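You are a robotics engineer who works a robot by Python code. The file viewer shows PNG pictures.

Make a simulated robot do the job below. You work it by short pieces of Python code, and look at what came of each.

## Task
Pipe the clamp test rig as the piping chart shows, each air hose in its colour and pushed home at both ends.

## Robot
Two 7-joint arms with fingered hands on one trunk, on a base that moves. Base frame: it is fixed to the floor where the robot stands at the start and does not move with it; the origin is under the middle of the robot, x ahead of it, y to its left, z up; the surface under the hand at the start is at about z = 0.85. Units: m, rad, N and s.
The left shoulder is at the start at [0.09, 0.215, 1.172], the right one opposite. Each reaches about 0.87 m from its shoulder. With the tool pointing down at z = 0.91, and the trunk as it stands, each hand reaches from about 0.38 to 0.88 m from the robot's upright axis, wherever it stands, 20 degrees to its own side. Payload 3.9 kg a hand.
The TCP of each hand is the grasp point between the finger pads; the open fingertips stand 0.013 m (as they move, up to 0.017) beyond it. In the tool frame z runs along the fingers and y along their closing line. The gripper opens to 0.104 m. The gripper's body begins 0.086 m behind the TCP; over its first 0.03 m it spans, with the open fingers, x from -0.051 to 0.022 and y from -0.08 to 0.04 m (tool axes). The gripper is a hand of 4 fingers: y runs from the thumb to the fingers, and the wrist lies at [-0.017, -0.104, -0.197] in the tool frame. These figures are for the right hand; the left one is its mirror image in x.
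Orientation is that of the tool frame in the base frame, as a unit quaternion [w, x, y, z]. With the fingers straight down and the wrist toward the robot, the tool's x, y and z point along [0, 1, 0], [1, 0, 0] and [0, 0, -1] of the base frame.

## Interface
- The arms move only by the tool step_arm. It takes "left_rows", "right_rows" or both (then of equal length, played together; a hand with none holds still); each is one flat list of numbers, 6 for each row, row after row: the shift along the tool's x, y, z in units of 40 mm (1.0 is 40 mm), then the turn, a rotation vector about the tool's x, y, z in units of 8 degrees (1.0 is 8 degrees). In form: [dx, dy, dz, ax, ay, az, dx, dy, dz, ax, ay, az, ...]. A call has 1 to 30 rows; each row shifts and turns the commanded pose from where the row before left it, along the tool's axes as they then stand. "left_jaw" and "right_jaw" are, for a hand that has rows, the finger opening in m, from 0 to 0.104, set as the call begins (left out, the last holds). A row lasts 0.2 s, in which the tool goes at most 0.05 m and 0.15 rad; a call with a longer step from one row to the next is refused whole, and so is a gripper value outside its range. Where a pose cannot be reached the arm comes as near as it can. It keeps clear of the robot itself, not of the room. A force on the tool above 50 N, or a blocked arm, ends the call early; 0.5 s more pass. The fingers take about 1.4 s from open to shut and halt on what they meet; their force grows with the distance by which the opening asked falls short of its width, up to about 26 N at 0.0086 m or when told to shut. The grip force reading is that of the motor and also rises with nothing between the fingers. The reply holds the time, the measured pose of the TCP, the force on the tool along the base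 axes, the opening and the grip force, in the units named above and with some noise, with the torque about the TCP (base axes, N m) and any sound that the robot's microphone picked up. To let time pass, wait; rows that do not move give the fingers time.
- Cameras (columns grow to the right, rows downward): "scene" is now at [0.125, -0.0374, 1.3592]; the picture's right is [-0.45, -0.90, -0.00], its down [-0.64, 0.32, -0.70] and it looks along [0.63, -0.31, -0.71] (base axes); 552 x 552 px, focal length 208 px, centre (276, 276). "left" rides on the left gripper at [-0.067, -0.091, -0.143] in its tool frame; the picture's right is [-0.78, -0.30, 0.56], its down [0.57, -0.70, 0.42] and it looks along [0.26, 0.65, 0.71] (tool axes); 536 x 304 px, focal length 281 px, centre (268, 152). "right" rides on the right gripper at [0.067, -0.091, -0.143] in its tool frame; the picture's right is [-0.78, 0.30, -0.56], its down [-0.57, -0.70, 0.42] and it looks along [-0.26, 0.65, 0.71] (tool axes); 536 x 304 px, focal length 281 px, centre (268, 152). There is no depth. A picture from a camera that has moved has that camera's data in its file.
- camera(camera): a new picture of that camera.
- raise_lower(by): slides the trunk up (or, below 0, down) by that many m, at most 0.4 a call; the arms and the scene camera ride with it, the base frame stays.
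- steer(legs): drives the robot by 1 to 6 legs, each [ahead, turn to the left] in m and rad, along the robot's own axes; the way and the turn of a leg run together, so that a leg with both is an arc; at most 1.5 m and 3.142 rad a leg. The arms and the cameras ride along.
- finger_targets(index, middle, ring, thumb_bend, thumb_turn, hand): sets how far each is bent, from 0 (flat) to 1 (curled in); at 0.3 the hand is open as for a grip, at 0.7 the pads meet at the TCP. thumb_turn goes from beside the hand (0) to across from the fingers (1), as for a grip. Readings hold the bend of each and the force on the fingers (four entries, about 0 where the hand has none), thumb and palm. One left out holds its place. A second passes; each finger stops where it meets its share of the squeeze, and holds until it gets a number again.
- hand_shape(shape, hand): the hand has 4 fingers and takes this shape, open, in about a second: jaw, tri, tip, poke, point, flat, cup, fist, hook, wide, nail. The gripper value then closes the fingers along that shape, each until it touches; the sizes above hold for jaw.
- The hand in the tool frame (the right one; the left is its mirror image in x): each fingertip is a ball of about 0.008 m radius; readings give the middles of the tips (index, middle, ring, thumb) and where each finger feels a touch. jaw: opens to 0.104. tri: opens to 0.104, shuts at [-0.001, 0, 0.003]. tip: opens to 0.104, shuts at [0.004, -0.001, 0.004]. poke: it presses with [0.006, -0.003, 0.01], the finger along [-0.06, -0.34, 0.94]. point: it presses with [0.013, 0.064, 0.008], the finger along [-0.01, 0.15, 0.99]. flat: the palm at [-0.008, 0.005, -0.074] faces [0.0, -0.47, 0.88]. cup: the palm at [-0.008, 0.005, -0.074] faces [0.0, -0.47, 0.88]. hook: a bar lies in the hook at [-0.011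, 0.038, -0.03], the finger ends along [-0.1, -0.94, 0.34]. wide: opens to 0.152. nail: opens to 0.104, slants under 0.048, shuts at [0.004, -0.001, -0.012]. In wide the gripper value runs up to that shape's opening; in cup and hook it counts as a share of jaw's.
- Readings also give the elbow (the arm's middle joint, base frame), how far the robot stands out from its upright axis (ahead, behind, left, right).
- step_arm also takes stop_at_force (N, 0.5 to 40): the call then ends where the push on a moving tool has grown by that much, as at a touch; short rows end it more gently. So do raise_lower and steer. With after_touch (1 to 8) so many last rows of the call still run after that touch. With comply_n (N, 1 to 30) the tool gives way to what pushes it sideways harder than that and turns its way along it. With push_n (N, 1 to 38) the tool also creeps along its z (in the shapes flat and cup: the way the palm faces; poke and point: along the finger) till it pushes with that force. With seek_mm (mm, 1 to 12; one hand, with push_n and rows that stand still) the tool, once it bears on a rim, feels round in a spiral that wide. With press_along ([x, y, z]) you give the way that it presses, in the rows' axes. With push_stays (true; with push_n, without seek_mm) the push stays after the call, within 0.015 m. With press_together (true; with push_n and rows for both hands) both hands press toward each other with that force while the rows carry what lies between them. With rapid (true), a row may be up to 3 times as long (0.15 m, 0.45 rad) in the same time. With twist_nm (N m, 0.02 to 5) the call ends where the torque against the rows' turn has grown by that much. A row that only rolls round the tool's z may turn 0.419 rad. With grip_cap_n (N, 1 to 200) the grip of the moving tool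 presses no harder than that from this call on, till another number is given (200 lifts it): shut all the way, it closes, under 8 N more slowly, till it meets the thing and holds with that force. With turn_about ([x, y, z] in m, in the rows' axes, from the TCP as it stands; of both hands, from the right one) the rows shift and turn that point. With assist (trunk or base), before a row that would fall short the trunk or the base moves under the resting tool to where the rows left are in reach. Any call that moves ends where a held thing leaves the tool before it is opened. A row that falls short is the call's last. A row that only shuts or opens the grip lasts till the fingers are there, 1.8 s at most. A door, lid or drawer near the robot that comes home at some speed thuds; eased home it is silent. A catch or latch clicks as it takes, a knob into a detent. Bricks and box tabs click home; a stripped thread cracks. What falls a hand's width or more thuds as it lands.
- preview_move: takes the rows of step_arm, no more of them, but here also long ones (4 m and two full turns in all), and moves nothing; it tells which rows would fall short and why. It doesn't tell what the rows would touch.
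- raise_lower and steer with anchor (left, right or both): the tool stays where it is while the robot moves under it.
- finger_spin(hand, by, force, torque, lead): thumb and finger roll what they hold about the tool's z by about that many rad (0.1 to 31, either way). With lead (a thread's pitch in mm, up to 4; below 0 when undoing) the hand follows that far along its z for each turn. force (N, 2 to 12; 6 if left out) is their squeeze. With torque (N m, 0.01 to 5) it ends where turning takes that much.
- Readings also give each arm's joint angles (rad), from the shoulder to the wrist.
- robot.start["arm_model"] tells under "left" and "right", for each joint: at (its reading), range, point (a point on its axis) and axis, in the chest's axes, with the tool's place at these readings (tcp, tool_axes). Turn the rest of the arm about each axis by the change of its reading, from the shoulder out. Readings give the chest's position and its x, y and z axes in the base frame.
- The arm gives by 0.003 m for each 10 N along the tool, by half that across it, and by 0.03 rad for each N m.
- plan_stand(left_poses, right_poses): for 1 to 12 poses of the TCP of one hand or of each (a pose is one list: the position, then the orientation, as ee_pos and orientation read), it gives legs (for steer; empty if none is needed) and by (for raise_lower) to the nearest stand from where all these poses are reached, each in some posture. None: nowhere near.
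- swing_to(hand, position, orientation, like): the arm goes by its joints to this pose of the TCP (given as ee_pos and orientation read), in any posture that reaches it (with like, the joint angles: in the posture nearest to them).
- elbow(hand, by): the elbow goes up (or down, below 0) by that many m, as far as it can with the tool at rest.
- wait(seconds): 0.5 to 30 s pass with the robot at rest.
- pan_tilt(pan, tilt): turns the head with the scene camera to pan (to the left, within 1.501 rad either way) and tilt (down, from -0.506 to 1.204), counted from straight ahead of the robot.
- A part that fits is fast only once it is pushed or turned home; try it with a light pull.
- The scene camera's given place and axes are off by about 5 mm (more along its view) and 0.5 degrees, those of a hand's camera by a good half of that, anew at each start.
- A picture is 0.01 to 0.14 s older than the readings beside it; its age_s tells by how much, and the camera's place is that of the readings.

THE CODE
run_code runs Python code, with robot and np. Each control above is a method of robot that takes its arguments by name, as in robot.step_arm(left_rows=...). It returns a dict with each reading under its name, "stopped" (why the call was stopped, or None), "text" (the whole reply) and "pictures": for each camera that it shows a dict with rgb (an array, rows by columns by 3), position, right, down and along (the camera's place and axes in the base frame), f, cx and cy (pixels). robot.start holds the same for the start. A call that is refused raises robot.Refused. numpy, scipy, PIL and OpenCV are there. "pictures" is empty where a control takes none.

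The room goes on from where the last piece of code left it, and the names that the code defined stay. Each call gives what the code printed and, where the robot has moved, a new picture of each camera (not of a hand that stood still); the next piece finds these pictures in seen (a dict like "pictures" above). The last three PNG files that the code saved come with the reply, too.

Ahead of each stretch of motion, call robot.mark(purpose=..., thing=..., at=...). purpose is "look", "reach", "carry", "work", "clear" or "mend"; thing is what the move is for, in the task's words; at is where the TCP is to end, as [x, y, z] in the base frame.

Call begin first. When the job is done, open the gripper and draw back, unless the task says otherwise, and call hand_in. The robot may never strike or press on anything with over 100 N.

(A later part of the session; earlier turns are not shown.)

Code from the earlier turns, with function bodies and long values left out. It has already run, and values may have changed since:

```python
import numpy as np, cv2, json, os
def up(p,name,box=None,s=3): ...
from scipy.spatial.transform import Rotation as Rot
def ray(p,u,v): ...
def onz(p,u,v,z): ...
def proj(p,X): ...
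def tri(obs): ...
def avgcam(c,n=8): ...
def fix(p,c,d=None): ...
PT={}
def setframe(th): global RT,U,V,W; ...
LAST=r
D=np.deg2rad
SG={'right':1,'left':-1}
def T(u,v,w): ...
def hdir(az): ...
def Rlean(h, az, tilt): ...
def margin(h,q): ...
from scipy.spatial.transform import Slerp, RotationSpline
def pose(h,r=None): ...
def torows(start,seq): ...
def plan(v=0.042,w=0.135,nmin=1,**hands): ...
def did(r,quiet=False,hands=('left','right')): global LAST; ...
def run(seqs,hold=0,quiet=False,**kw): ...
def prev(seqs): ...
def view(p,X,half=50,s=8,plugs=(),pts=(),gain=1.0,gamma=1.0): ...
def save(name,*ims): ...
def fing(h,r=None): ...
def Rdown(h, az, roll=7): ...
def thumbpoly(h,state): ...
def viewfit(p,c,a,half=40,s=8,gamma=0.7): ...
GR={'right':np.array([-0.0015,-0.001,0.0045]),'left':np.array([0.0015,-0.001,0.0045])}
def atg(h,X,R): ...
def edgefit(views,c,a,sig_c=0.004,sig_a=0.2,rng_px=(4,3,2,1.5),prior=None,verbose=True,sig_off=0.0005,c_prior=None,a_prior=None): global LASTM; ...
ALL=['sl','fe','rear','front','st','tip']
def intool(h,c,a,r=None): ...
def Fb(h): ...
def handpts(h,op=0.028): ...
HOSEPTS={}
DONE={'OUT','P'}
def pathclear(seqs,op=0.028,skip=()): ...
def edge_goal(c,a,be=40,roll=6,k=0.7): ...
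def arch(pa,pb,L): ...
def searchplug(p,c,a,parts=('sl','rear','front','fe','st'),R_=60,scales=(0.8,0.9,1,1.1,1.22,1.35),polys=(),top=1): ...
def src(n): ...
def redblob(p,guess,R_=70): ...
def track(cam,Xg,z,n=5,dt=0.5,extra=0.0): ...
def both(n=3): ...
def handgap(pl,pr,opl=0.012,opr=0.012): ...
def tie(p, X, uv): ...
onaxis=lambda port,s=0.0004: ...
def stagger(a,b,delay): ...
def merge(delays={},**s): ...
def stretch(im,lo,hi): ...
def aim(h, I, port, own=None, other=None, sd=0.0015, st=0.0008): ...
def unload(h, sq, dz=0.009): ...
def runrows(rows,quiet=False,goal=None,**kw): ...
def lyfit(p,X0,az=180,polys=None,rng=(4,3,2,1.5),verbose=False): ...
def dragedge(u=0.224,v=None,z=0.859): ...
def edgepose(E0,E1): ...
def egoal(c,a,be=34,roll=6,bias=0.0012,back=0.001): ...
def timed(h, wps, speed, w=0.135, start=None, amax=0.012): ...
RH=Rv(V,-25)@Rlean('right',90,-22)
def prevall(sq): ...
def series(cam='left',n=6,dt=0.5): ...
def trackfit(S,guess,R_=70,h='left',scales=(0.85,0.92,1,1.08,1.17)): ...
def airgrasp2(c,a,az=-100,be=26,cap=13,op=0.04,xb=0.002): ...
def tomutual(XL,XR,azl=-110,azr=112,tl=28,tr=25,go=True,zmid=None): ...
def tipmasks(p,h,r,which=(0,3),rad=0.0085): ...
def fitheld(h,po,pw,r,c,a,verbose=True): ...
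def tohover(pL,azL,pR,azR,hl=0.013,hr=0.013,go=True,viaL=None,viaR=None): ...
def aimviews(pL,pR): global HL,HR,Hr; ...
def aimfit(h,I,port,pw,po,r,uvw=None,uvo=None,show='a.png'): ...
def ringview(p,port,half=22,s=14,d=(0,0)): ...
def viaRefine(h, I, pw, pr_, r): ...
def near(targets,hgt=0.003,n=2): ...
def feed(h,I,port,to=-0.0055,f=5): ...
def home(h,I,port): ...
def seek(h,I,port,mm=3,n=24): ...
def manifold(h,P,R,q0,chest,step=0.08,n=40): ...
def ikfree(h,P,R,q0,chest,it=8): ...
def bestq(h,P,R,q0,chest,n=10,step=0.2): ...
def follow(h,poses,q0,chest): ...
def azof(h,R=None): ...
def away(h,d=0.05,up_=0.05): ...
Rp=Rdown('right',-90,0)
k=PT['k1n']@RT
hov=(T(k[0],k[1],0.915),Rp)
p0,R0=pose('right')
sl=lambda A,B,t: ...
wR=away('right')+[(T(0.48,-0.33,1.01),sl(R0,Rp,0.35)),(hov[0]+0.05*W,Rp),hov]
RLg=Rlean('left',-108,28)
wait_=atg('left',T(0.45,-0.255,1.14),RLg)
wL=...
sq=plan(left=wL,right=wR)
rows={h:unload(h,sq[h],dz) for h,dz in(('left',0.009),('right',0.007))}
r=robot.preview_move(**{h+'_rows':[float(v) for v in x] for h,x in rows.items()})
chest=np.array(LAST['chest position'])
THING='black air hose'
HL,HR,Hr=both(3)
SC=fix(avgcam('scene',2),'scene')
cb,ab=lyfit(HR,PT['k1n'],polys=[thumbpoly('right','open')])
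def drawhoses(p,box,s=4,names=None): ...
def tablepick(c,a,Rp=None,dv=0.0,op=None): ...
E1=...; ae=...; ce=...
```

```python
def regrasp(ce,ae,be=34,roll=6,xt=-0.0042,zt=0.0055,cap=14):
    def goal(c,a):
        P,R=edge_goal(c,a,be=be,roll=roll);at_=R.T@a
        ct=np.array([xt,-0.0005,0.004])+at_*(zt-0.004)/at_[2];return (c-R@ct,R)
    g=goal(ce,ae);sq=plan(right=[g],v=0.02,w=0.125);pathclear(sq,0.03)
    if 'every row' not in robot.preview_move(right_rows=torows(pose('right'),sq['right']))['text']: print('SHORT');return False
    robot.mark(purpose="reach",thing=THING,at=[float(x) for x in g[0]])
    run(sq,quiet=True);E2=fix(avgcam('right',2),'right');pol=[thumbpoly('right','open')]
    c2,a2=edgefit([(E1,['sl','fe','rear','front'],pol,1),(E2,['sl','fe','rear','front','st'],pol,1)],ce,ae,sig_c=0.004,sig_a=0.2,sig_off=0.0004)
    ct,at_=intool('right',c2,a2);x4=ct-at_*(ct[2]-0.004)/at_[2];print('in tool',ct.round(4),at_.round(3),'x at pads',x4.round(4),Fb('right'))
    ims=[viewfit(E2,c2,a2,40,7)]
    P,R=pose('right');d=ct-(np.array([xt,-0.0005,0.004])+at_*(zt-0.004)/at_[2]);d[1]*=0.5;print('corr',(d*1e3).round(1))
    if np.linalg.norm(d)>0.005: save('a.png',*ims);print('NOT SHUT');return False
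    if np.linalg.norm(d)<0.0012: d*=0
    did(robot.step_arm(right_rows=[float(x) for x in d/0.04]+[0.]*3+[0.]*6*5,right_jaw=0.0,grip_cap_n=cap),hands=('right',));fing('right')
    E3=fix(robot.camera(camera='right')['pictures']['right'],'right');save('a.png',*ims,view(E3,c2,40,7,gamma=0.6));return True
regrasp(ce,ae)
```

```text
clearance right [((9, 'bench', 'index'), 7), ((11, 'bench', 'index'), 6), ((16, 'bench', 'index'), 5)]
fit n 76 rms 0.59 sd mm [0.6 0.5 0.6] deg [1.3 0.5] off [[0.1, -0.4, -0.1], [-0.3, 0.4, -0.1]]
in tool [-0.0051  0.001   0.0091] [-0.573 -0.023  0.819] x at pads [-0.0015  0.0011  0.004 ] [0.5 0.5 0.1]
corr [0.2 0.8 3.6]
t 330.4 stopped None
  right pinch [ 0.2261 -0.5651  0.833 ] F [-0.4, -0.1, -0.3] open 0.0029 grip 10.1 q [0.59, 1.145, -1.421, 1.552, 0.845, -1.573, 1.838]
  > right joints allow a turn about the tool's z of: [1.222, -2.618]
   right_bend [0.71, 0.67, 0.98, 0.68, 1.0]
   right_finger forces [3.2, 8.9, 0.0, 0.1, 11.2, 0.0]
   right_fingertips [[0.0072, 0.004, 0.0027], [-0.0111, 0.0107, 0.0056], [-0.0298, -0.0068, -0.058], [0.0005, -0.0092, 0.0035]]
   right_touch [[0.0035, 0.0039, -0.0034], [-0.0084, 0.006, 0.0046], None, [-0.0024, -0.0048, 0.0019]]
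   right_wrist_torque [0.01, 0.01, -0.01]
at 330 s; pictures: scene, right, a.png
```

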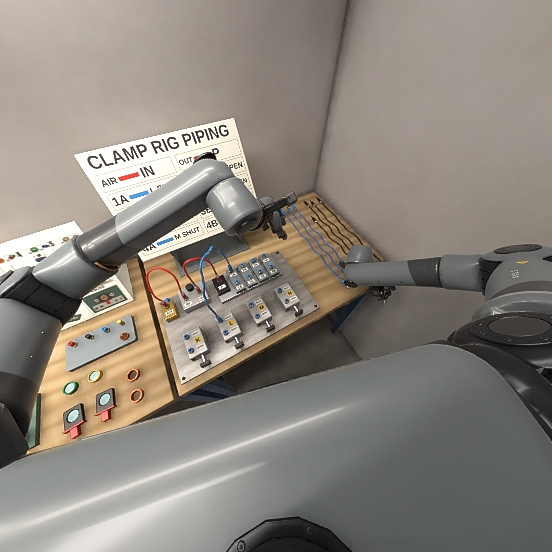

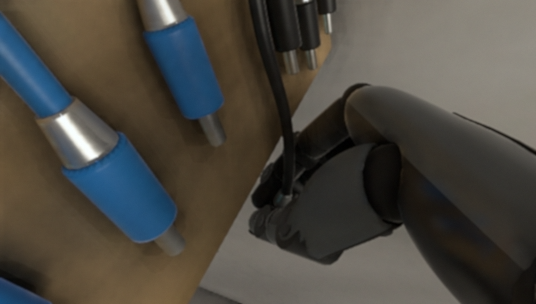

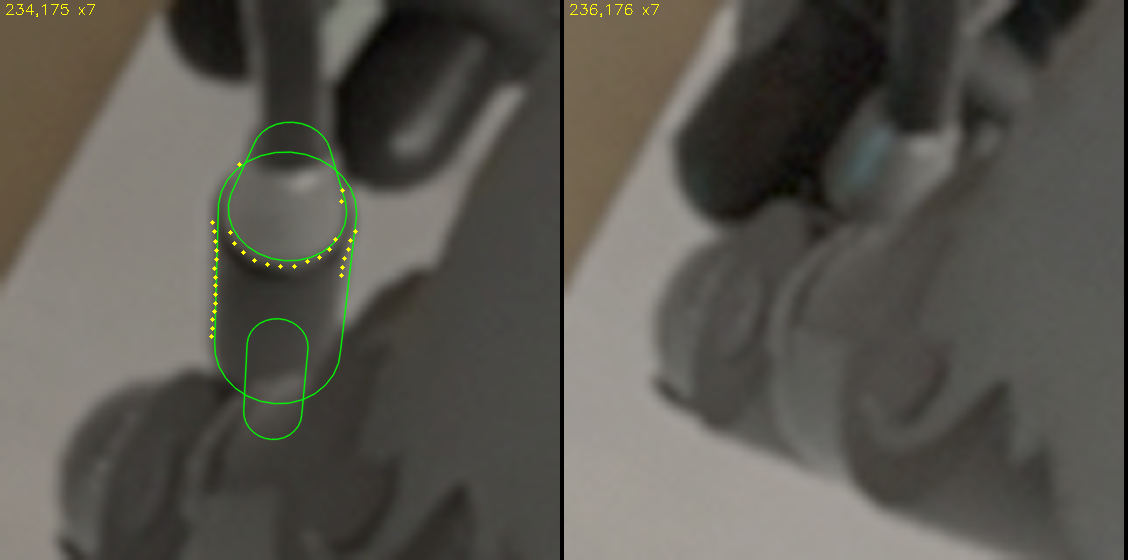

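```python
def liftplan(XA,azA,top,rollA=0):
    p0,R0=pose('right');b0=p0@RT
    RA=Rlean('right',azA,-22);RA=RA@Rot.from_rotvec([D(-rollA),0,0]).as_matrix()
    A=atg('right',T(XA[0],XA[1],1.17),RA);B=atg('right',T(XA[0],XA[1],1.31),RA)
    w=[(T(b0[0],b0[1],0.90),R0),(T(0.28,b0[1]*0.6+XA[1]*0.4,1.02),sl(R0,RA,0.4)),A,B,top]
    return timed('right',w,lambda p:0.012 if 1.235<p[2]<1.295 else(0.046 if p[2]<1.235 else 0.022),amax=0.016)
top=atg('right',T(0.49,-0.475,1.50),RH)
for azA,ro in((20,0),(35,0),(35,10),(50,0)):
    s=liftplan((0.42,-0.625),azA,top,ro);print(azA,ro,len(s));pathclear({'right':s[2:]},0.012)
    print([None if q is None else round(float(margin('right',q)),2) for q in follow('right',s[::2],LAST['right_joint angles'],chest)])
    prevall({'right':s})
```

```text
20 0 31
 clearance right [((43, 'wallR', 'middle'), 8), ((43, 'wallR', 'middle'), 9), ((43, 'wallR', 'middle'), 10)]
[0.52, 0.55, 0.5, 0.51, 0.51, 0.54, 0.47, 0.46, 0.43, 0.41, 0.47, 0.55, 0.51, 0.46, 0.45, 0.46]
16 rows: every row is in reach
right fingertips at the last pose, as now bent (base frame): [[0.599, -0.322, 1.502], [0.607, -0.338, 1.509], [0.563, -0.343, 1.561], [0.587, -0.331, 1.498]]
35 0 31
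 clearance right [((47, 'wallR', 'ring'), 9), ((47, 'wallR', 'ring'), 10), ((47, 'wallR', 'ring'), 11)]
[0.52, 0.54, 0.53, 0.51, 0.57, 0.64, 0.59, 0.58, 0.54, 0.52, 0.56, 0.54, 0.49, 0.46, 0.45, 0.46]
16 rows: every row is in reach
right fingertips at the last pose, as now bent (base frame): [[0.599, -0.322, 1.502], [0.607, -0.337, 1.509], [0.563, -0.343, 1.561], [0.587, -0.331, 1.498]]
35 10 31
 clearance right [((53, 'wallR', 'middle'), 9), ((53, 'wallR', 'middle'), 10), ((53, 'wallR', 'middle'), 11)]
[0.52, 0.54, 0.51, 0.46, 0.49, 0.55, 0.55, 0.55, 0.56, 0.56, 0.5, 0.46, 0.43, 0.42, 0.44, 0.46]
16 rows: every row is in reach
right fingertips at the last pose, as now bent (base frame): [[0.598, -0.322, 1.502], [0.607, -0.337, 1.509], [0.563, -0.343, 1.561], [0.587, -0.331, 1.498]]
50 0 31
 clearance right [((48, 'wallR', 'ring'), 9), ((48, 'wallR', 'ring'), 10), ((48, 'wallR', 'ring'), 11)]
[0.52, 0.54, 0.5, 0.46, 0.52, 0.61, 0.61, 0.61, 0.62, 0.62, 0.57, 0.53, 0.51, 0.51, 0.51, 0.52]
16 rows: every row is in reach
right fingertips at the last pose, as now bent (base frame): [[0.599, -0.322, 1.502], [0.607, -0.338, 1.509], [0.563, -0.344, 1.561], [0.587, -0.331, 1.498]]
at 330 s; pictures: scene
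```

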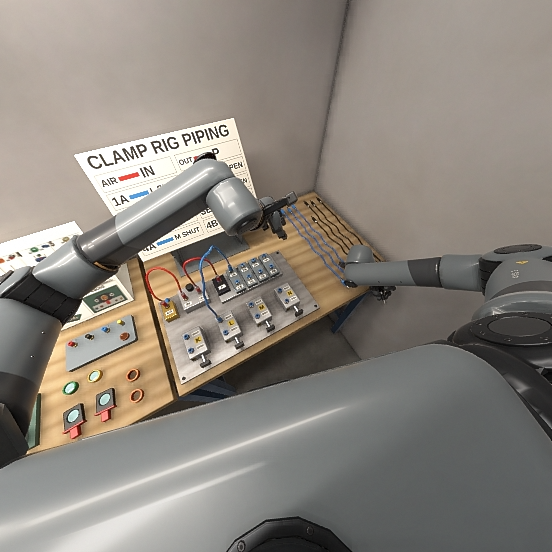

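```python
def liftplan(XA,azA,top,rollA=0,vh=0.023):
    p0,R0=pose('right');b0=p0@RT
    RA=Rlean('right',azA,-22);RA=RA@Rot.from_rotvec([D(-rollA),0,0]).as_matrix()
    A=atg('right',T(XA[0],XA[1],1.17),RA);B=atg('right',T(XA[0],XA[1],1.31),RA)
    w=[(T(b0[0],b0[1],0.90),R0),(T(0.28,b0[1]*0.6+XA[1]*0.4,1.02),sl(R0,RA,0.4)),A,B,top]
    return timed('right',w,lambda p:0.014 if 1.24<p[2]<1.295 else(0.046 if p[2]<1.24 else vh),amax=0.018)
s=liftplan((0.40,-0.615),25,top);print(len(s))
sq={'right':s};r=prevall(sq);print(min(handgap(pose('left'),b,0.03) for b in s))
if 'every row' in r['text'] and len(s)<=30:
    robot.mark(purpose="carry",thing=THING,at=[float(x) for x in top[0]])
    run(sq);fing('right')
    S=series(n=3);save('a.png',*[cv2.resize(p['rgb'][:,200:],None,fx=1.4,fy=1.4) for p in S])
```

```text
29
29 rows: every row is in reach
right fingertips at the last pose, as now bent (base frame): [[0.599, -0.322, 1.502], [0.607, -0.337, 1.509], [0.563, -0.343, 1.561], [0.587, -0.33, 1.498]]
(179, 'index', 'camera')
t 336.7 stopped None
  right pinch [ 0.4921 -0.469   1.5011] F [0.4, -0.2, -0.1] open 0.0033 grip 9.3 q [1.307, 1.702, -0.675, 2.039, 1.223, -1.173, 0.511]
  > right joints allow a turn about the tool's z of: [2.793, -3.142]
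  err right [0.6 0.6 1.9] mm 0.35 deg
   right_bend [0.71, 0.68, 1.0, 0.68, 1.0]
   right_finger forces [1.3, 9.9, 0.1, 0.1, 10.1, 0.0]
   right_fingertips [[0.0067, 0.0047, 0.0026], [-0.011, 0.0103, 0.004], [-0.0298, -0.0041, -0.0641], [-0.0001, -0.0107, 0.0028]]
   right_touch [[0.0036, 0.0051, -0.005], [-0.0096, 0.0055, 0.0042], None, [-0.004, -0.006, 0.0015]]
   right_wrist_torque [-0.08, -0.05, -0.03]
at 338 s; pictures: scene, right, a.png
```

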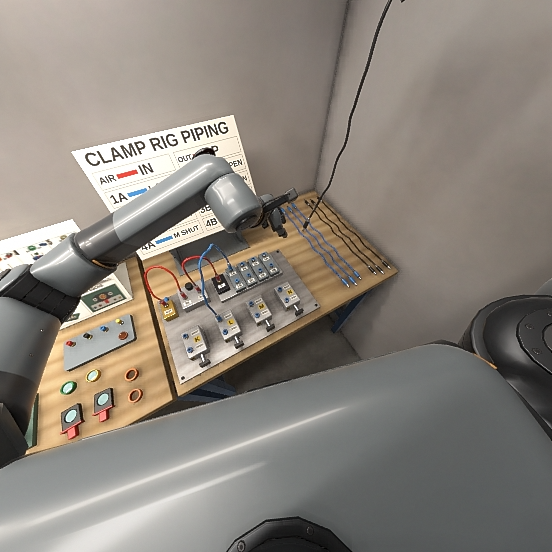

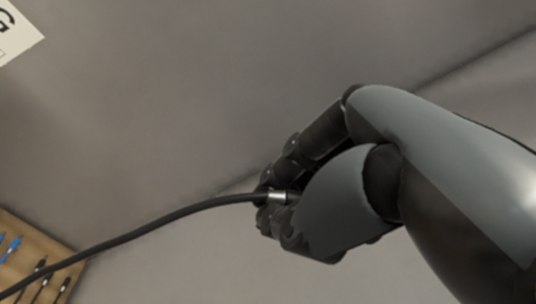

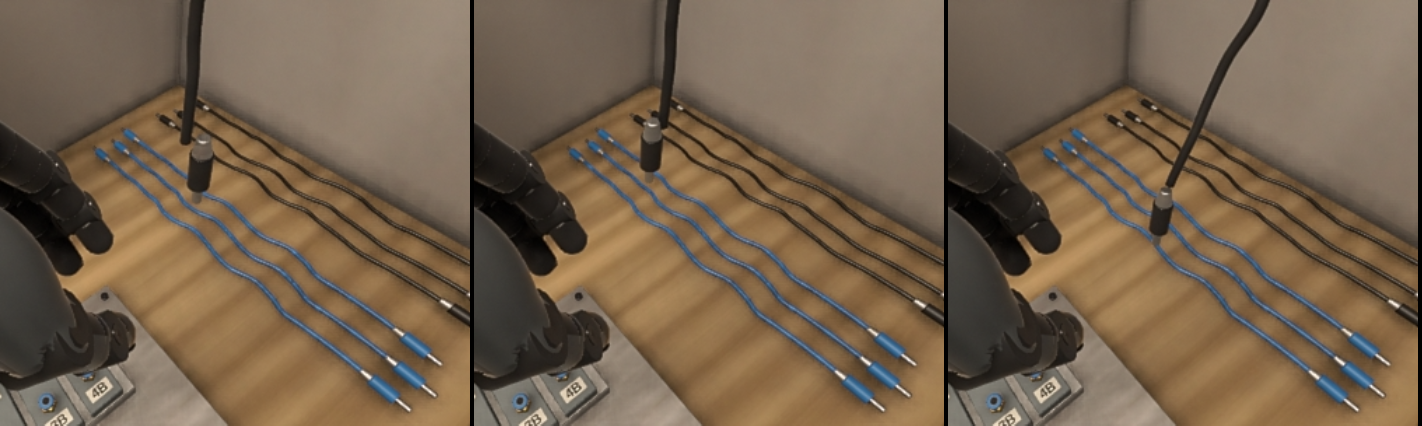

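```python
q=fix(avgcam('right',3),'right');P,R=pose('right');did(robot.wait(seconds=0.5),True);fing('right')
q2=fix(robot.camera(camera='right')['pictures']['right'],'right');q3=fix(robot.camera(camera='left')['pictures']['left'],'left')
save('a.png',view(q,P,45,7,gamma=0.6),view(q2,P,45,7,gamma=0.6));up(q3,'b.png',s=2)
```

```text
right_bend [0.71, 0.71, 1.0, 0.71, 1.0]
   right_finger forces [0.2, 0.0, 0.4, 0.1, 0.0, 0.0]
   right_fingertips [[0.0069, 0.0046, 0.0034], [-0.0107, 0.0048, 0.0024], [-0.0298, -0.0041, -0.0641], [-0.0009, -0.0055, 0.0019]]
   right_touch [None, None, [-0.0307, 0.0145, -0.0276], None]
   right_wrist_torque [0.04, -0.03, -0.01]
at 342 s; pictures: scene, a.png, b.png
```

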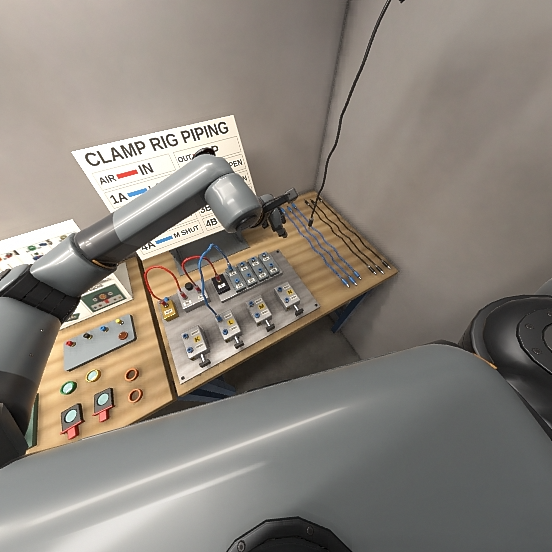

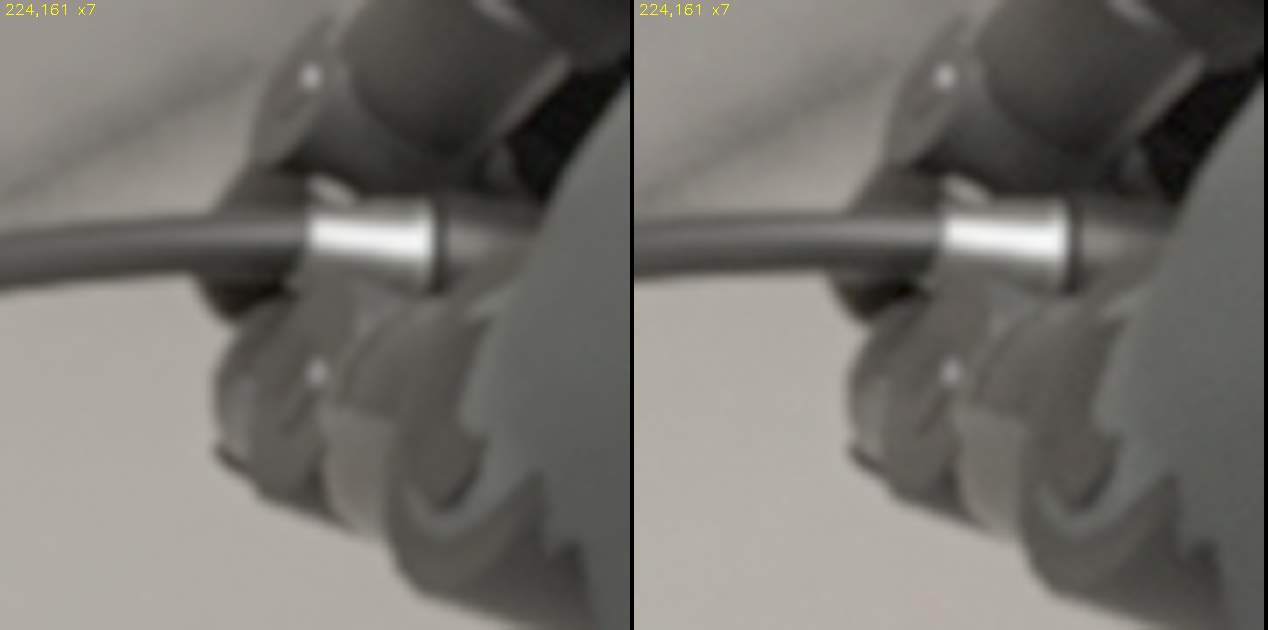

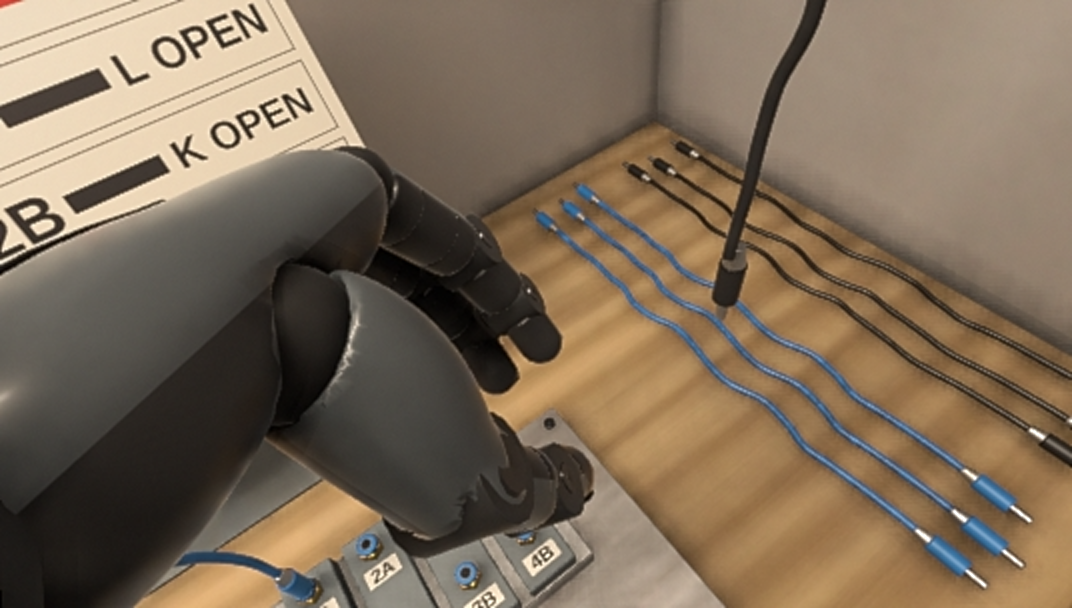

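```python
S=series(n=4);fing('right')
o,d=ray(S[0],362,142);guess=o+d*0.27
F=trackfit(S,guess,R_=50,scales=(0.85,0.92,1,1.08,1.17))
save('a.png',*[view(p,guess,60,2.5,[f[1:3]],gamma=0.7) for p,f in zip(S,F)])
```

```text
right_bend [0.71, 0.71, 1.0, 0.71, 1.0]
   right_finger forces [0.2, 0.0, 0.4, 0.0, 0.0, 0.0]
   right_fingertips [[0.0069, 0.0046, 0.0034], [-0.0107, 0.0048, 0.0024], [-0.0298, -0.0041, -0.0641], [-0.0009, -0.0055, 0.0019]]
   right_touch [None, None, [-0.031, 0.0141, -0.0279], None]
   right_wrist_torque [-0.02, -0.02, 0.01]
345.07 [ 0.4975 -0.459   1.0697] [ 0.01 -0.11 -0.99] 0.97
345.56 [ 0.4843 -0.3836  1.0783] [-0.03  0.09 -1.  ] 0.96
346.05 [ 0.4951 -0.4456  1.0679] [-0.01 -0.06 -1.  ] 0.89
346.67 [ 0.4877 -0.4047  1.0766] [-0.01  0.02 -1.  ] 1.0
at 347 s; pictures: scene, a.png
```

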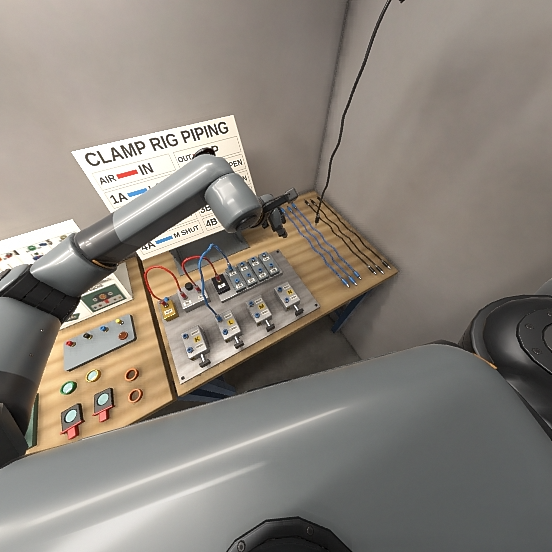

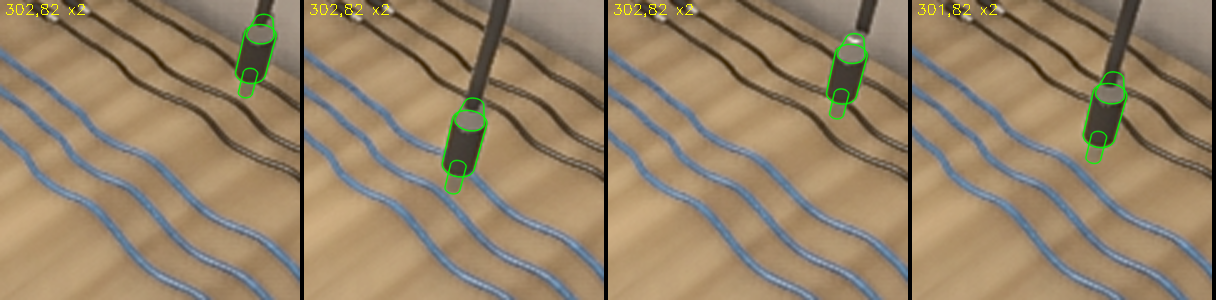

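```python
cm=T(0.491,-0.421,1.0745);az=-82;be=19
Rg=Rlean('left',az,be);gp=(cm-Rg@np.array([0.002,-0.0005,0.005]),Rg);e=hdir(az)
sq=plan(left=[(gp[0]-0.075*e+0.005*W,Rg),gp],v=0.024);r=prev(sq)
if 'every row' in r['text']:
    robot.mark(purpose="mend",thing=THING,at=[float(x) for x in gp[0]])
    run(sq,left_jaw=0.056)
    did(robot.wait(seconds=1.5),True)
    S=series(n=3);fing('right')
    save('a.png',*[view(p,cm,70,3,[(cm,-W)],gamma=0.6) for p in S])
```

```text
10 rows: every row is in reach
left fingertips at the last pose, as now bent (base frame): [[0.611, -0.276, 1.079], [0.603, -0.259, 1.072], [0.561, -0.237, 1.121], [0.565, -0.286, 1.077]]
t 352.2 stopped None
  left pinch [ 0.4934 -0.4259  1.0773] F [0.5, 0.9, 0.2] open 0.0543 grip 0.2 q [1.557, -0.145, -1.26, 0.737, -2.386, 1.246, -1.319]
  > left joints allow a turn about the tool's z of: [1.222, 0.0]
  err left [ 1.2  0.3 -0.4] mm 0.12 deg
   right_bend [0.71, 0.71, 1.0, 0.71, 1.0]
   right_finger forces [0.2, 0.1, 0.3, 0.0, 0.0, 0.0]
   right_fingertips [[0.0069, 0.0046, 0.0034], [-0.0107, 0.0048, 0.0024], [-0.0298, -0.0041, -0.0641], [-0.0009, -0.0055, 0.0019]]
   right_touch [None, None, [-0.0309, 0.0146, -0.0279], None]
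   right_wrist_torque [-0.02, 0.03, -0.01]
at 355 s; pictures: scene, left, a.png
```

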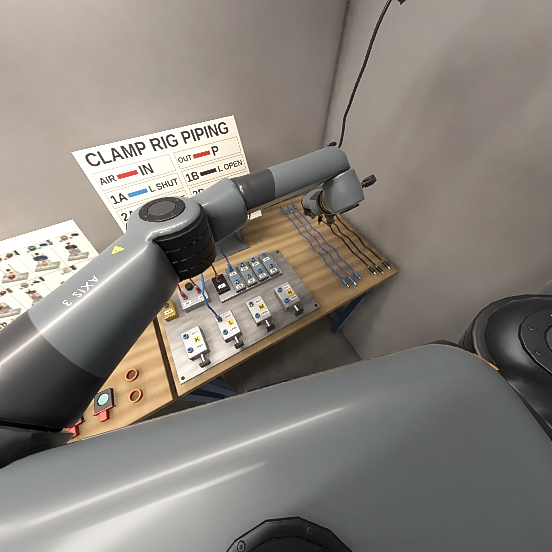

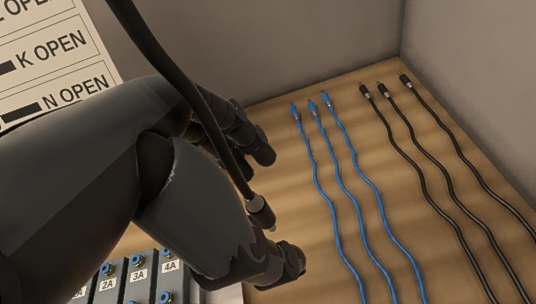

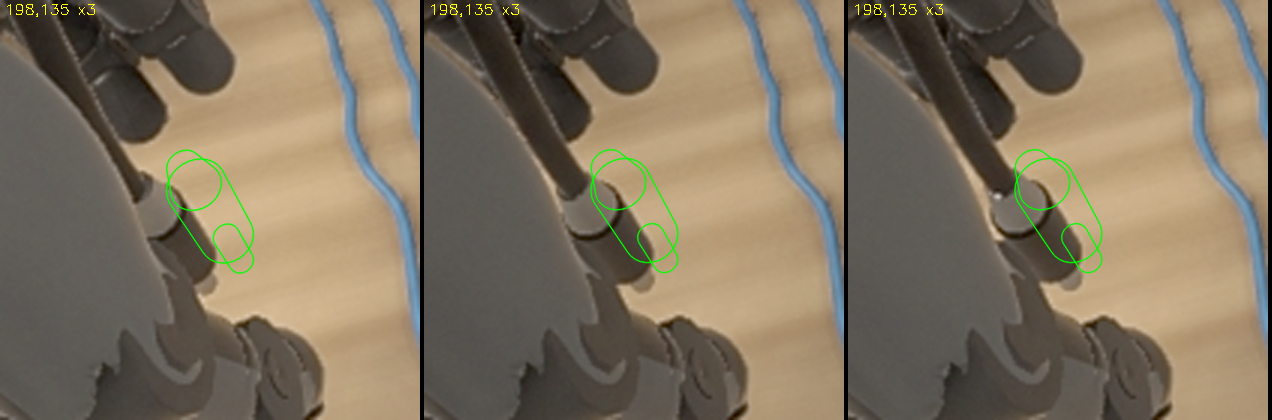

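```python
def ownfit(q,c,a,h='left',zs=0.002,R_=22):
    pol=[thumbpoly(h,'open')] if LAST[h+'_opening']<0.045 else [np.array([[0,60],[170,65],[215,150],[247,205],[262,235],[305,245],[305,304],[0,304]]) if h=='left' else np.array([[536,60],[366,65],[321,150],[289,205],[274,235],[231,245],[231,304],[536,304]])]
    c1,sc=searchplug(q,c,a,R_=R_,scales=(0.96,1,1.04),polys=pol)
    c1,a1=edgefit([(q,ALL,pol,1)],c1,a,sig_c=0.01,sig_a=0.15,verbose=False,sig_off=1e-5,rng_px=(3,2,1.5),prior=lambda cc,aa:[(cc[2]-c[2])/zs])
    ct,at_=intool(h,c1,a1);print('plug',(c1@RT).round(4),round(sc,2),'in tool',ct.round(4),at_.round(2));return c1,a1,sc
S=series(n=3);ims=[];FF=[]
for q in S:
    c1,a1,sc=ownfit(q,cm,-W,zs=0.003);ims.append(viewfit(q,c1,a1,40,6));FF.append((c1,a1))
save('a.png',*ims)
```

```text
plug [ 0.4879 -0.4155  1.074 ] 0.81 in tool [ 0.0055 -0.0027  0.0018] [ 0.31 -0.02  0.95]
plug [ 0.4879 -0.4155  1.074 ] 0.81 in tool [ 0.0055 -0.0027  0.0018] [ 0.31 -0.02  0.95]
plug [ 0.4873 -0.4158  1.0752] 0.79 in tool [ 0.0049 -0.0034  0.0007] [ 0.31 -0.02  0.95]
at 357 s; pictures: scene, a.png
```

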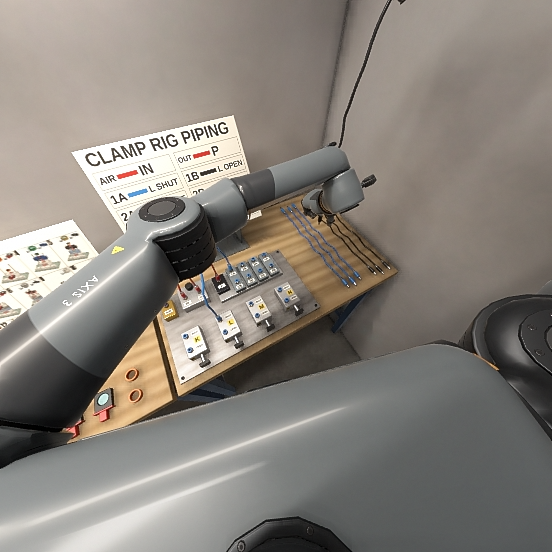

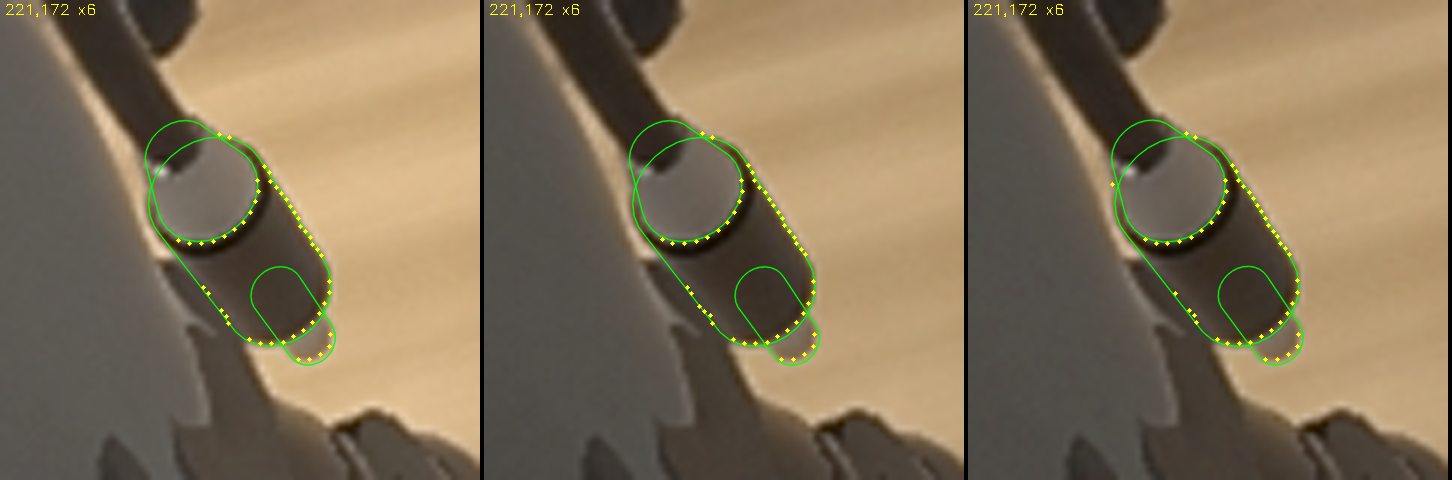

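```python
def centre_and_shut(h,c,a,xt=0.0015,zt=0.005,cap=18,op=0.026,zs=0.002):
    def off(c,a):
        ct,at_=intool(h,c,a);return ct-(np.array([-SG[h]*xt,-0.0005,0.004])+at_*(zt-0.004)/at_[2])
    d=off(c,a);print('corr',(d*1e3).round(1));ims=[]
    if np.linalg.norm(d[[0,2]])>0.003:
        did(robot.step_arm(**{h+'_rows':[float(x) for x in d/0.08]+[0.]*3+[float(x) for x in d/0.08]+[0.]*3,h+'_jaw':op}),True)
        q=fix(robot.camera(camera=h)['pictures'][h],h);c,a,sc=ownfit(q,c,a,h,zs,R_=10);ims.append(viewfit(q,c,a,40,7));d=off(c,a);print('corr',(d*1e3).round(1))
        if np.linalg.norm(d[[0,2]])>0.004 or sc<0.4: save('a.png',*ims);print('NOT SHUT');return False
    d[1]*=0.5
    if np.linalg.norm(d)<0.0012: d*=0
    did(robot.step_arm(**{h+'_rows':[float(x) for x in d/0.04]+[0.]*3+[0.]*6*6,h+'_jaw':0.0},grip_cap_n=cap),hands=(h,));fing(h)
    q=fix(robot.camera(camera=h)['pictures'][h],h);save('a.png',*ims,view(q,c,40,7,gamma=0.6));return True
print(SG)
centre_and_shut('left',FF[1][0]*0.5+FF[2][0]*0.5,FF[2][1])
```

```text
{'right': 1, 'left': -1}
corr [ 3.4 -2.6 -3.7]
plug [ 0.493  -0.4129  1.0759] 0.98 in tool [0.0035 0.0047 0.0054] [0.31 0.01 0.95]
corr [1.7 5.2 0.4]
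t 360.7 stopped None
  left pinch [ 0.4935 -0.4186  1.078 ] F [-1.0, 0.2, 0.2] open 0.0022 grip 12.8 q [1.587, -0.103, -1.321, 0.791, -2.318, 1.244, -1.286]
  > left joints allow a turn about the tool's z of: [1.222, -0.175]
   left_bend [0.69, 0.68, 1.0, 0.69, 1.0]
   left_finger forces [6.5, 7.5, 0.1, 0.0, 12.7, 0.0]
   left_fingertips [[-0.0062, 0.0085, 0.0044], [0.0107, 0.0112, 0.0036], [0.0299, -0.007, -0.0609], [0.0001, -0.0104, 0.0027]]
   left_touch [[-0.0026, 0.0055, 0.0028], [0.0071, 0.0066, 0.006], None, [0.001, -0.004, 0.003]]
   left_wrist_torque [0.01, 0.03, 0.03]
at 361 s; pictures: scene, left, a.png
```

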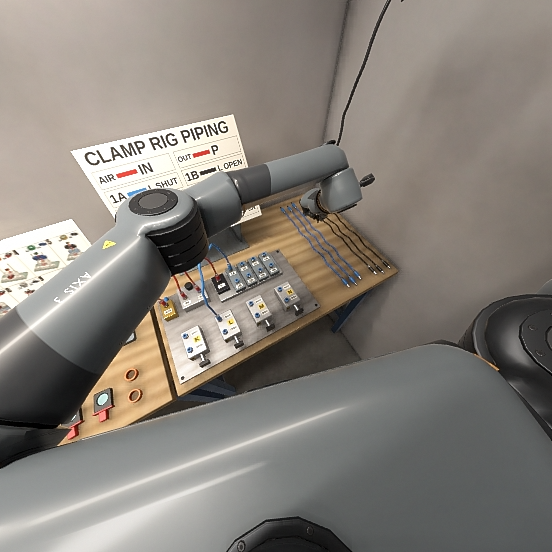

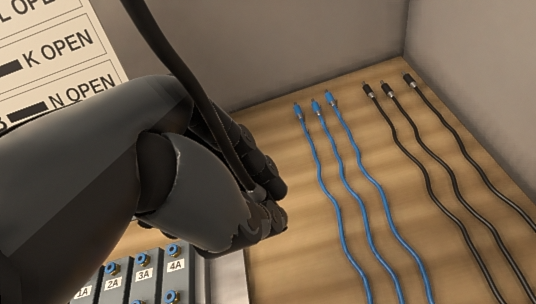

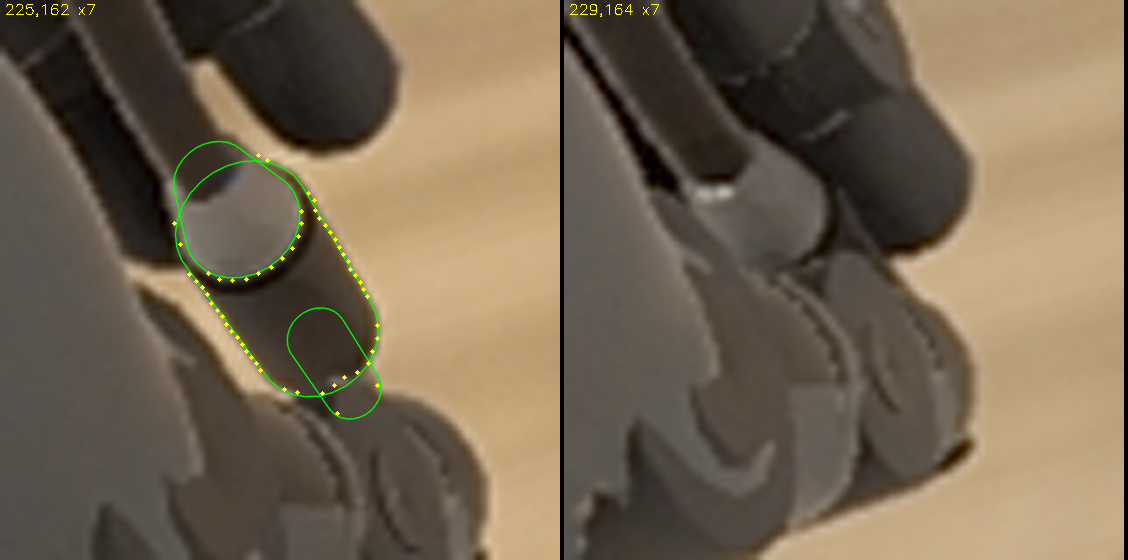

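```python
l0,RL0=pose('left');p0,R0=pose('right')
def swapplan(XL,azL,tl,ro,XR,azR=95):
    RL=Rlean('left',azL,tl)@Rot.from_rotvec([D(ro),0,0]).as_matrix();RR=Rlean('right',azR,22)
    pl=atg('left',XL,RL);pr=atg('right',XR,RR)
    sq=plan(left=[(T(0.48,-0.30,1.14),sl(RL0,RL,0.2)),pl],right=[(T(0.49,-0.53,1.36),sl(R0,RR,0.4)),(T(0.47,-0.51,1.15),RR),pr],v=0.034,w=0.11)
    return sq,pl,pr
for XL,azL,tl,ro in((T(0.47,-0.24,1.40),-85,-25,25),(T(0.47,-0.24,1.40),-85,-25,-25),(T(0.47,-0.24,1.40),-85,-25,0),(T(0.43,-0.26,1.40),-60,-25,0)):
    sq,pl,pr=swapplan(XL,azL,tl,ro,T(0.45,-0.375,1.04));print('z',(pl[1][:,2]@RT).round(2),len(sq['left']),min(handgap(a,b) for a,b in zip(sq['left'],sq['right'])),'span',np.round([np.linalg.norm(a[0]-b[0]) for a,b in zip(sq['left'],sq['right'])][::3],2))
    print([None if q is None else round(float(margin('left',q)),2) for q in follow('left',sq['left'][::2],LAST['left_joint angles'],chest)])
    r=robot.preview_move(**{h+'_rows':torows(pose(h),s) for h,s in sq.items()});print(r['text'].split('\n')[0])
pathclear(sq,0.012)
```

```text
z [-0.45  0.34 -0.82] 18 (83, 'camera', 'camera') span [0.42 0.34 0.27 0.24 0.28 0.35]
[0.32, 0.48, 0.63, 0.71, 0.69, 0.6, 0.42, 0.21, -1.62]
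left hand would fall short: row 16, 17, 18 (row 16: the arm would meet the robot's body; short by 0.019 m and 0.052 rad; the last pose is in reach with the trunk moved by 0.1 m; with assist the robot looks for a place from which the rows are in reach)
z [ 0.39  0.42 -0.82] 18 (78, 'camera', 'camera') span [0.42 0.34 0.27 0.24 0.28 0.35]
[0.32, 0.47, 0.61, 0.66, 0.65, 0.6, 0.53, 0.44, 0.38]
every row is in reach
z [-0.04  0.42 -0.91] 18 (75, 'camera', 'camera') span [0.42 0.34 0.27 0.24 0.28 0.35]
[0.32, 0.47, 0.62, 0.69, 0.68, 0.63, 0.53, 0.42, 0.32]
every row is in reach
z [-0.21  0.37 -0.91] 18 (60, 'camera', 'camera') span [0.42 0.34 0.27 0.23 0.27 0.34]
[0.32, 0.46, 0.6, 0.65, 0.6, 0.5, 0.37, 0.15, -0.69]
left hand would fall short: row 14, 15, 16, 17, 18 (row 14: the arm would meet the robot's body; short by 0.011 m and 0.035 rad; no clear posture reaches the last pose from here; it does with the tool turned by [-0.367, -0.367, 0.0] rad about the base axes; with assist the robot looks for a place from which the rows are in reach)
 clearance left [((175, 'chart', 'middle'), 2), ((176, 'chart', 'middle'), 1), ((177, 'chart', 'middle'), 3)]
 clearance right [((61, 'wallR', 'wrist'), 10), ((61, 'wallR', 'wrist'), 11), ((72, 'wallR', 'wrist'), 9)]
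at 361 s; pictures: scene
```

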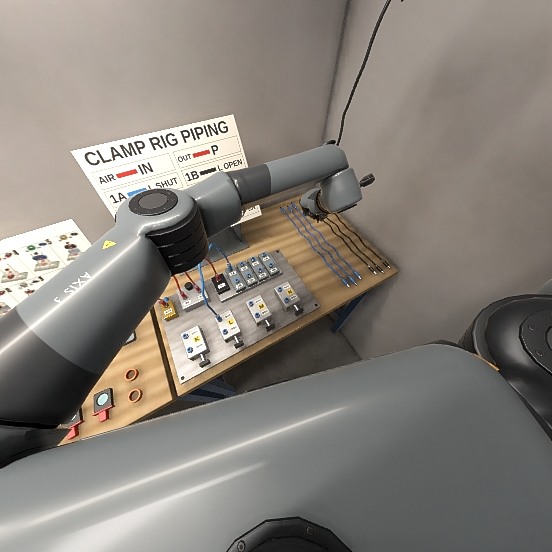

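```python
sq,pl,pr=swapplan(T(0.47,-0.24,1.40),-85,-28,-18,T(0.445,-0.365,1.03))
r=prev(sq)
if 'every row' in r['text']:
    robot.mark(purpose="mend",thing=THING,at=[float(x) for x in pr[0]])
    run(sq,left_jaw=0.0,grip_cap_n=18);fing('left');fing('right')
    HL,HR,Hr=both(1);save('a.png',view(HL,pose('left')[0],45,6,gamma=0.6),view(HR,pose('right')[0],60,4.5,gamma=0.6))
```

```text
19 rows: every row is in reach
left fingertips at the last pose, as now bent (base frame): [[0.526, -0.115, 1.399], [0.524, -0.099, 1.409], [0.492, -0.121, 1.467], [0.507, -0.112, 1.399]]
right fingertips at the last pose, as now bent (base frame): [[0.525, -0.227, 1.035], [0.53, -0.243, 1.029], [0.538, -0.286, 1.083], [0.518, -0.238, 1.033]]
t 364.6 stopped stopped in row 18 (right hand): the held thing left the tool; the commanded pose is now the measured one
  left pinch [ 0.4727 -0.2554  1.3539] F [1.1, 0.0, 0.1] open 0.0019 grip 17.8 q [2.279, 0.258, -1.548, 1.115, -1.765, 1.826, -1.84]
  right pinch [ 0.4535 -0.4099  1.0723] F [0.1, -0.3, -0.1] open 0.0 grip 18.2 q [0.808, 1.614, -1.075, 1.972, 1.894, -0.548, 0.126]
  > left joints allow a turn about the tool's z of: [1.047, 0.0]
  > right joints allow a turn about the tool's z of: [2.793, -2.967]
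  > stopped in row 18 (right hand): the held thing left the tool; the commanded pose is now the measured one
  err left [  1.6  -9.5 -44.6] mm 7.17 deg
  err right [  8.  -49.8  39.5] mm 0.45 deg
   left_bend [0.71, 0.68, 1.0, 0.69, 1.0]
   left_finger forces [11.6, 15.4, 0.1, 0.1, 16.4, 0.1]
   left_fingertips [[-0.0073, 0.005, 0.004], [0.0107, 0.0112, 0.0036], [0.0302, -0.0043, -0.0655], [-0.0003, -0.01, 0.0028]]
   left_touch [[-0.003, 0.0041, 0.0008], [0.0081, 0.0067, 0.006], None, [0.003, -0.0046, 0.0017]]
   left_wrist_torque [0.02, 0.02, 0.01]
   right_bend [0.7, 0.72, 1.0, 0.7, 1.0]
   right_finger forces [0.0, 0.0, 0.0, 0.1, 0.1, 0.1]
   right_fingertips [[0.0068, 0.005, 0.0038], [-0.01, 0.0004, 0.0011], [-0.0298, -0.0041, -0.0641], [-0.0015, -0.0016, 0.0012]]
   right_touch None
   right_wrist_torque [0.02, 0.0, 0.0]
at 365 s; pictures: scene, right, left, a.png
```

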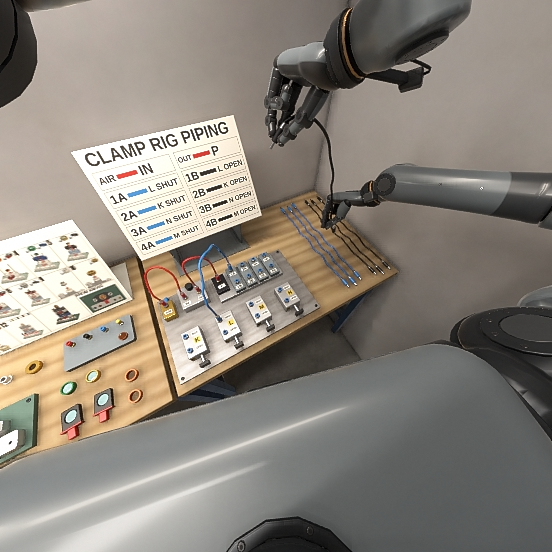

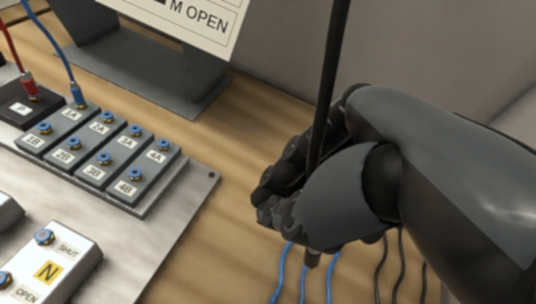

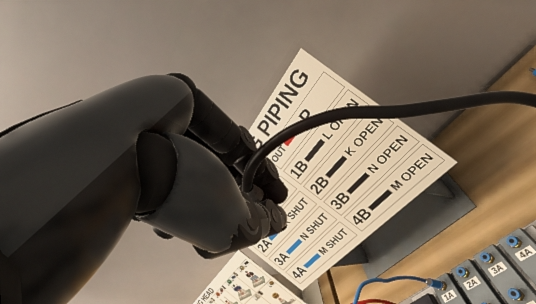

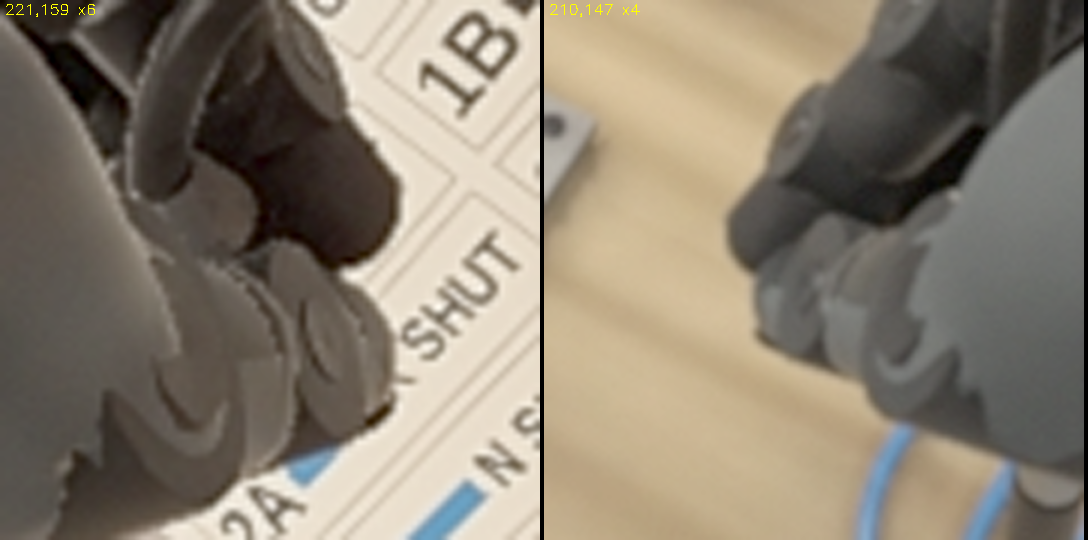

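```python
HR=fix(robot.camera(camera='right')['pictures']['right'],'right');SC=fix(robot.camera(camera='scene')['pictures']['scene'],'scene')
g=onz(HR,311,259,0.99);print(g@RT)
pol=[np.array([[536,60],[366,65],[250,190],[255,225],[300,243],[330,252],[360,240],[536,304]])]
c1,sc=searchplug(HR,g,-W,R_=20,polys=pol,scales=(0.85,0.92,1,1.08,1.17));print(c1@RT,sc)
c1,a1=edgefit([(HR,ALL,pol,1)],c1,-W,sig_c=0.02,sig_a=0.15,sig_off=1e-5,rng_px=(3,2,1.5));print(c1@RT,a1@RT,intool('right',c1,a1))
save('a.png',viewfit(HR,c1,a1,35,8),view(SC,c1,25,11,[(c1,a1)],gamma=0.7))
```

```text
[ 0.4755 -0.4687  0.99  ]
[ 0.4945 -0.4682  0.9481] 0.7080356107360095
fit n 44 rms 0.7 sd mm [4.  1.7 8.8] deg [2. 4.] off [[0.0, 0.0, -0.2]]
[ 0.5236 -0.4817  0.8818] [-0.2303 -0.0956 -0.9684] (array([-0.1403,  0.064 ,  0.1501]), array([-0.4371, -0.2344,  0.8683]))
at 367 s; pictures: a.png
```

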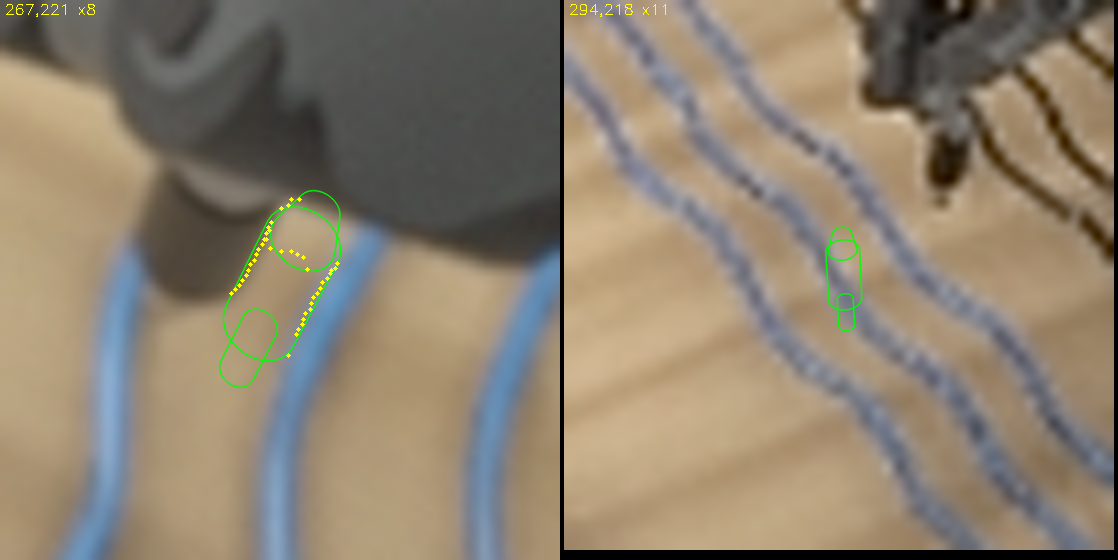

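```python
X,e_=tri([(HR,292,249.5),(SC,328.9,232.5)]);print(X@RT,e_,intool('right',X,-W)[0])
print((onz(HR,311,259,X[2])@RT))
P,R=pose('left');print('left pinch',((P+R@GR['left'])@RT), (R[:,2]@RT))
```

```text
[ 0.4608 -0.4456  1.0201] [array([-0.1,  0.5]), array([-0.1, -0.1])] [-0.0493  0.0042  0.0382]
[ 0.4613 -0.4618  1.0201]
left pinch [ 0.4715 -0.25    1.355 ] [ 0.2387  0.3683 -0.8985]
at 367 s; pictures: none, as the robot has not moved
```

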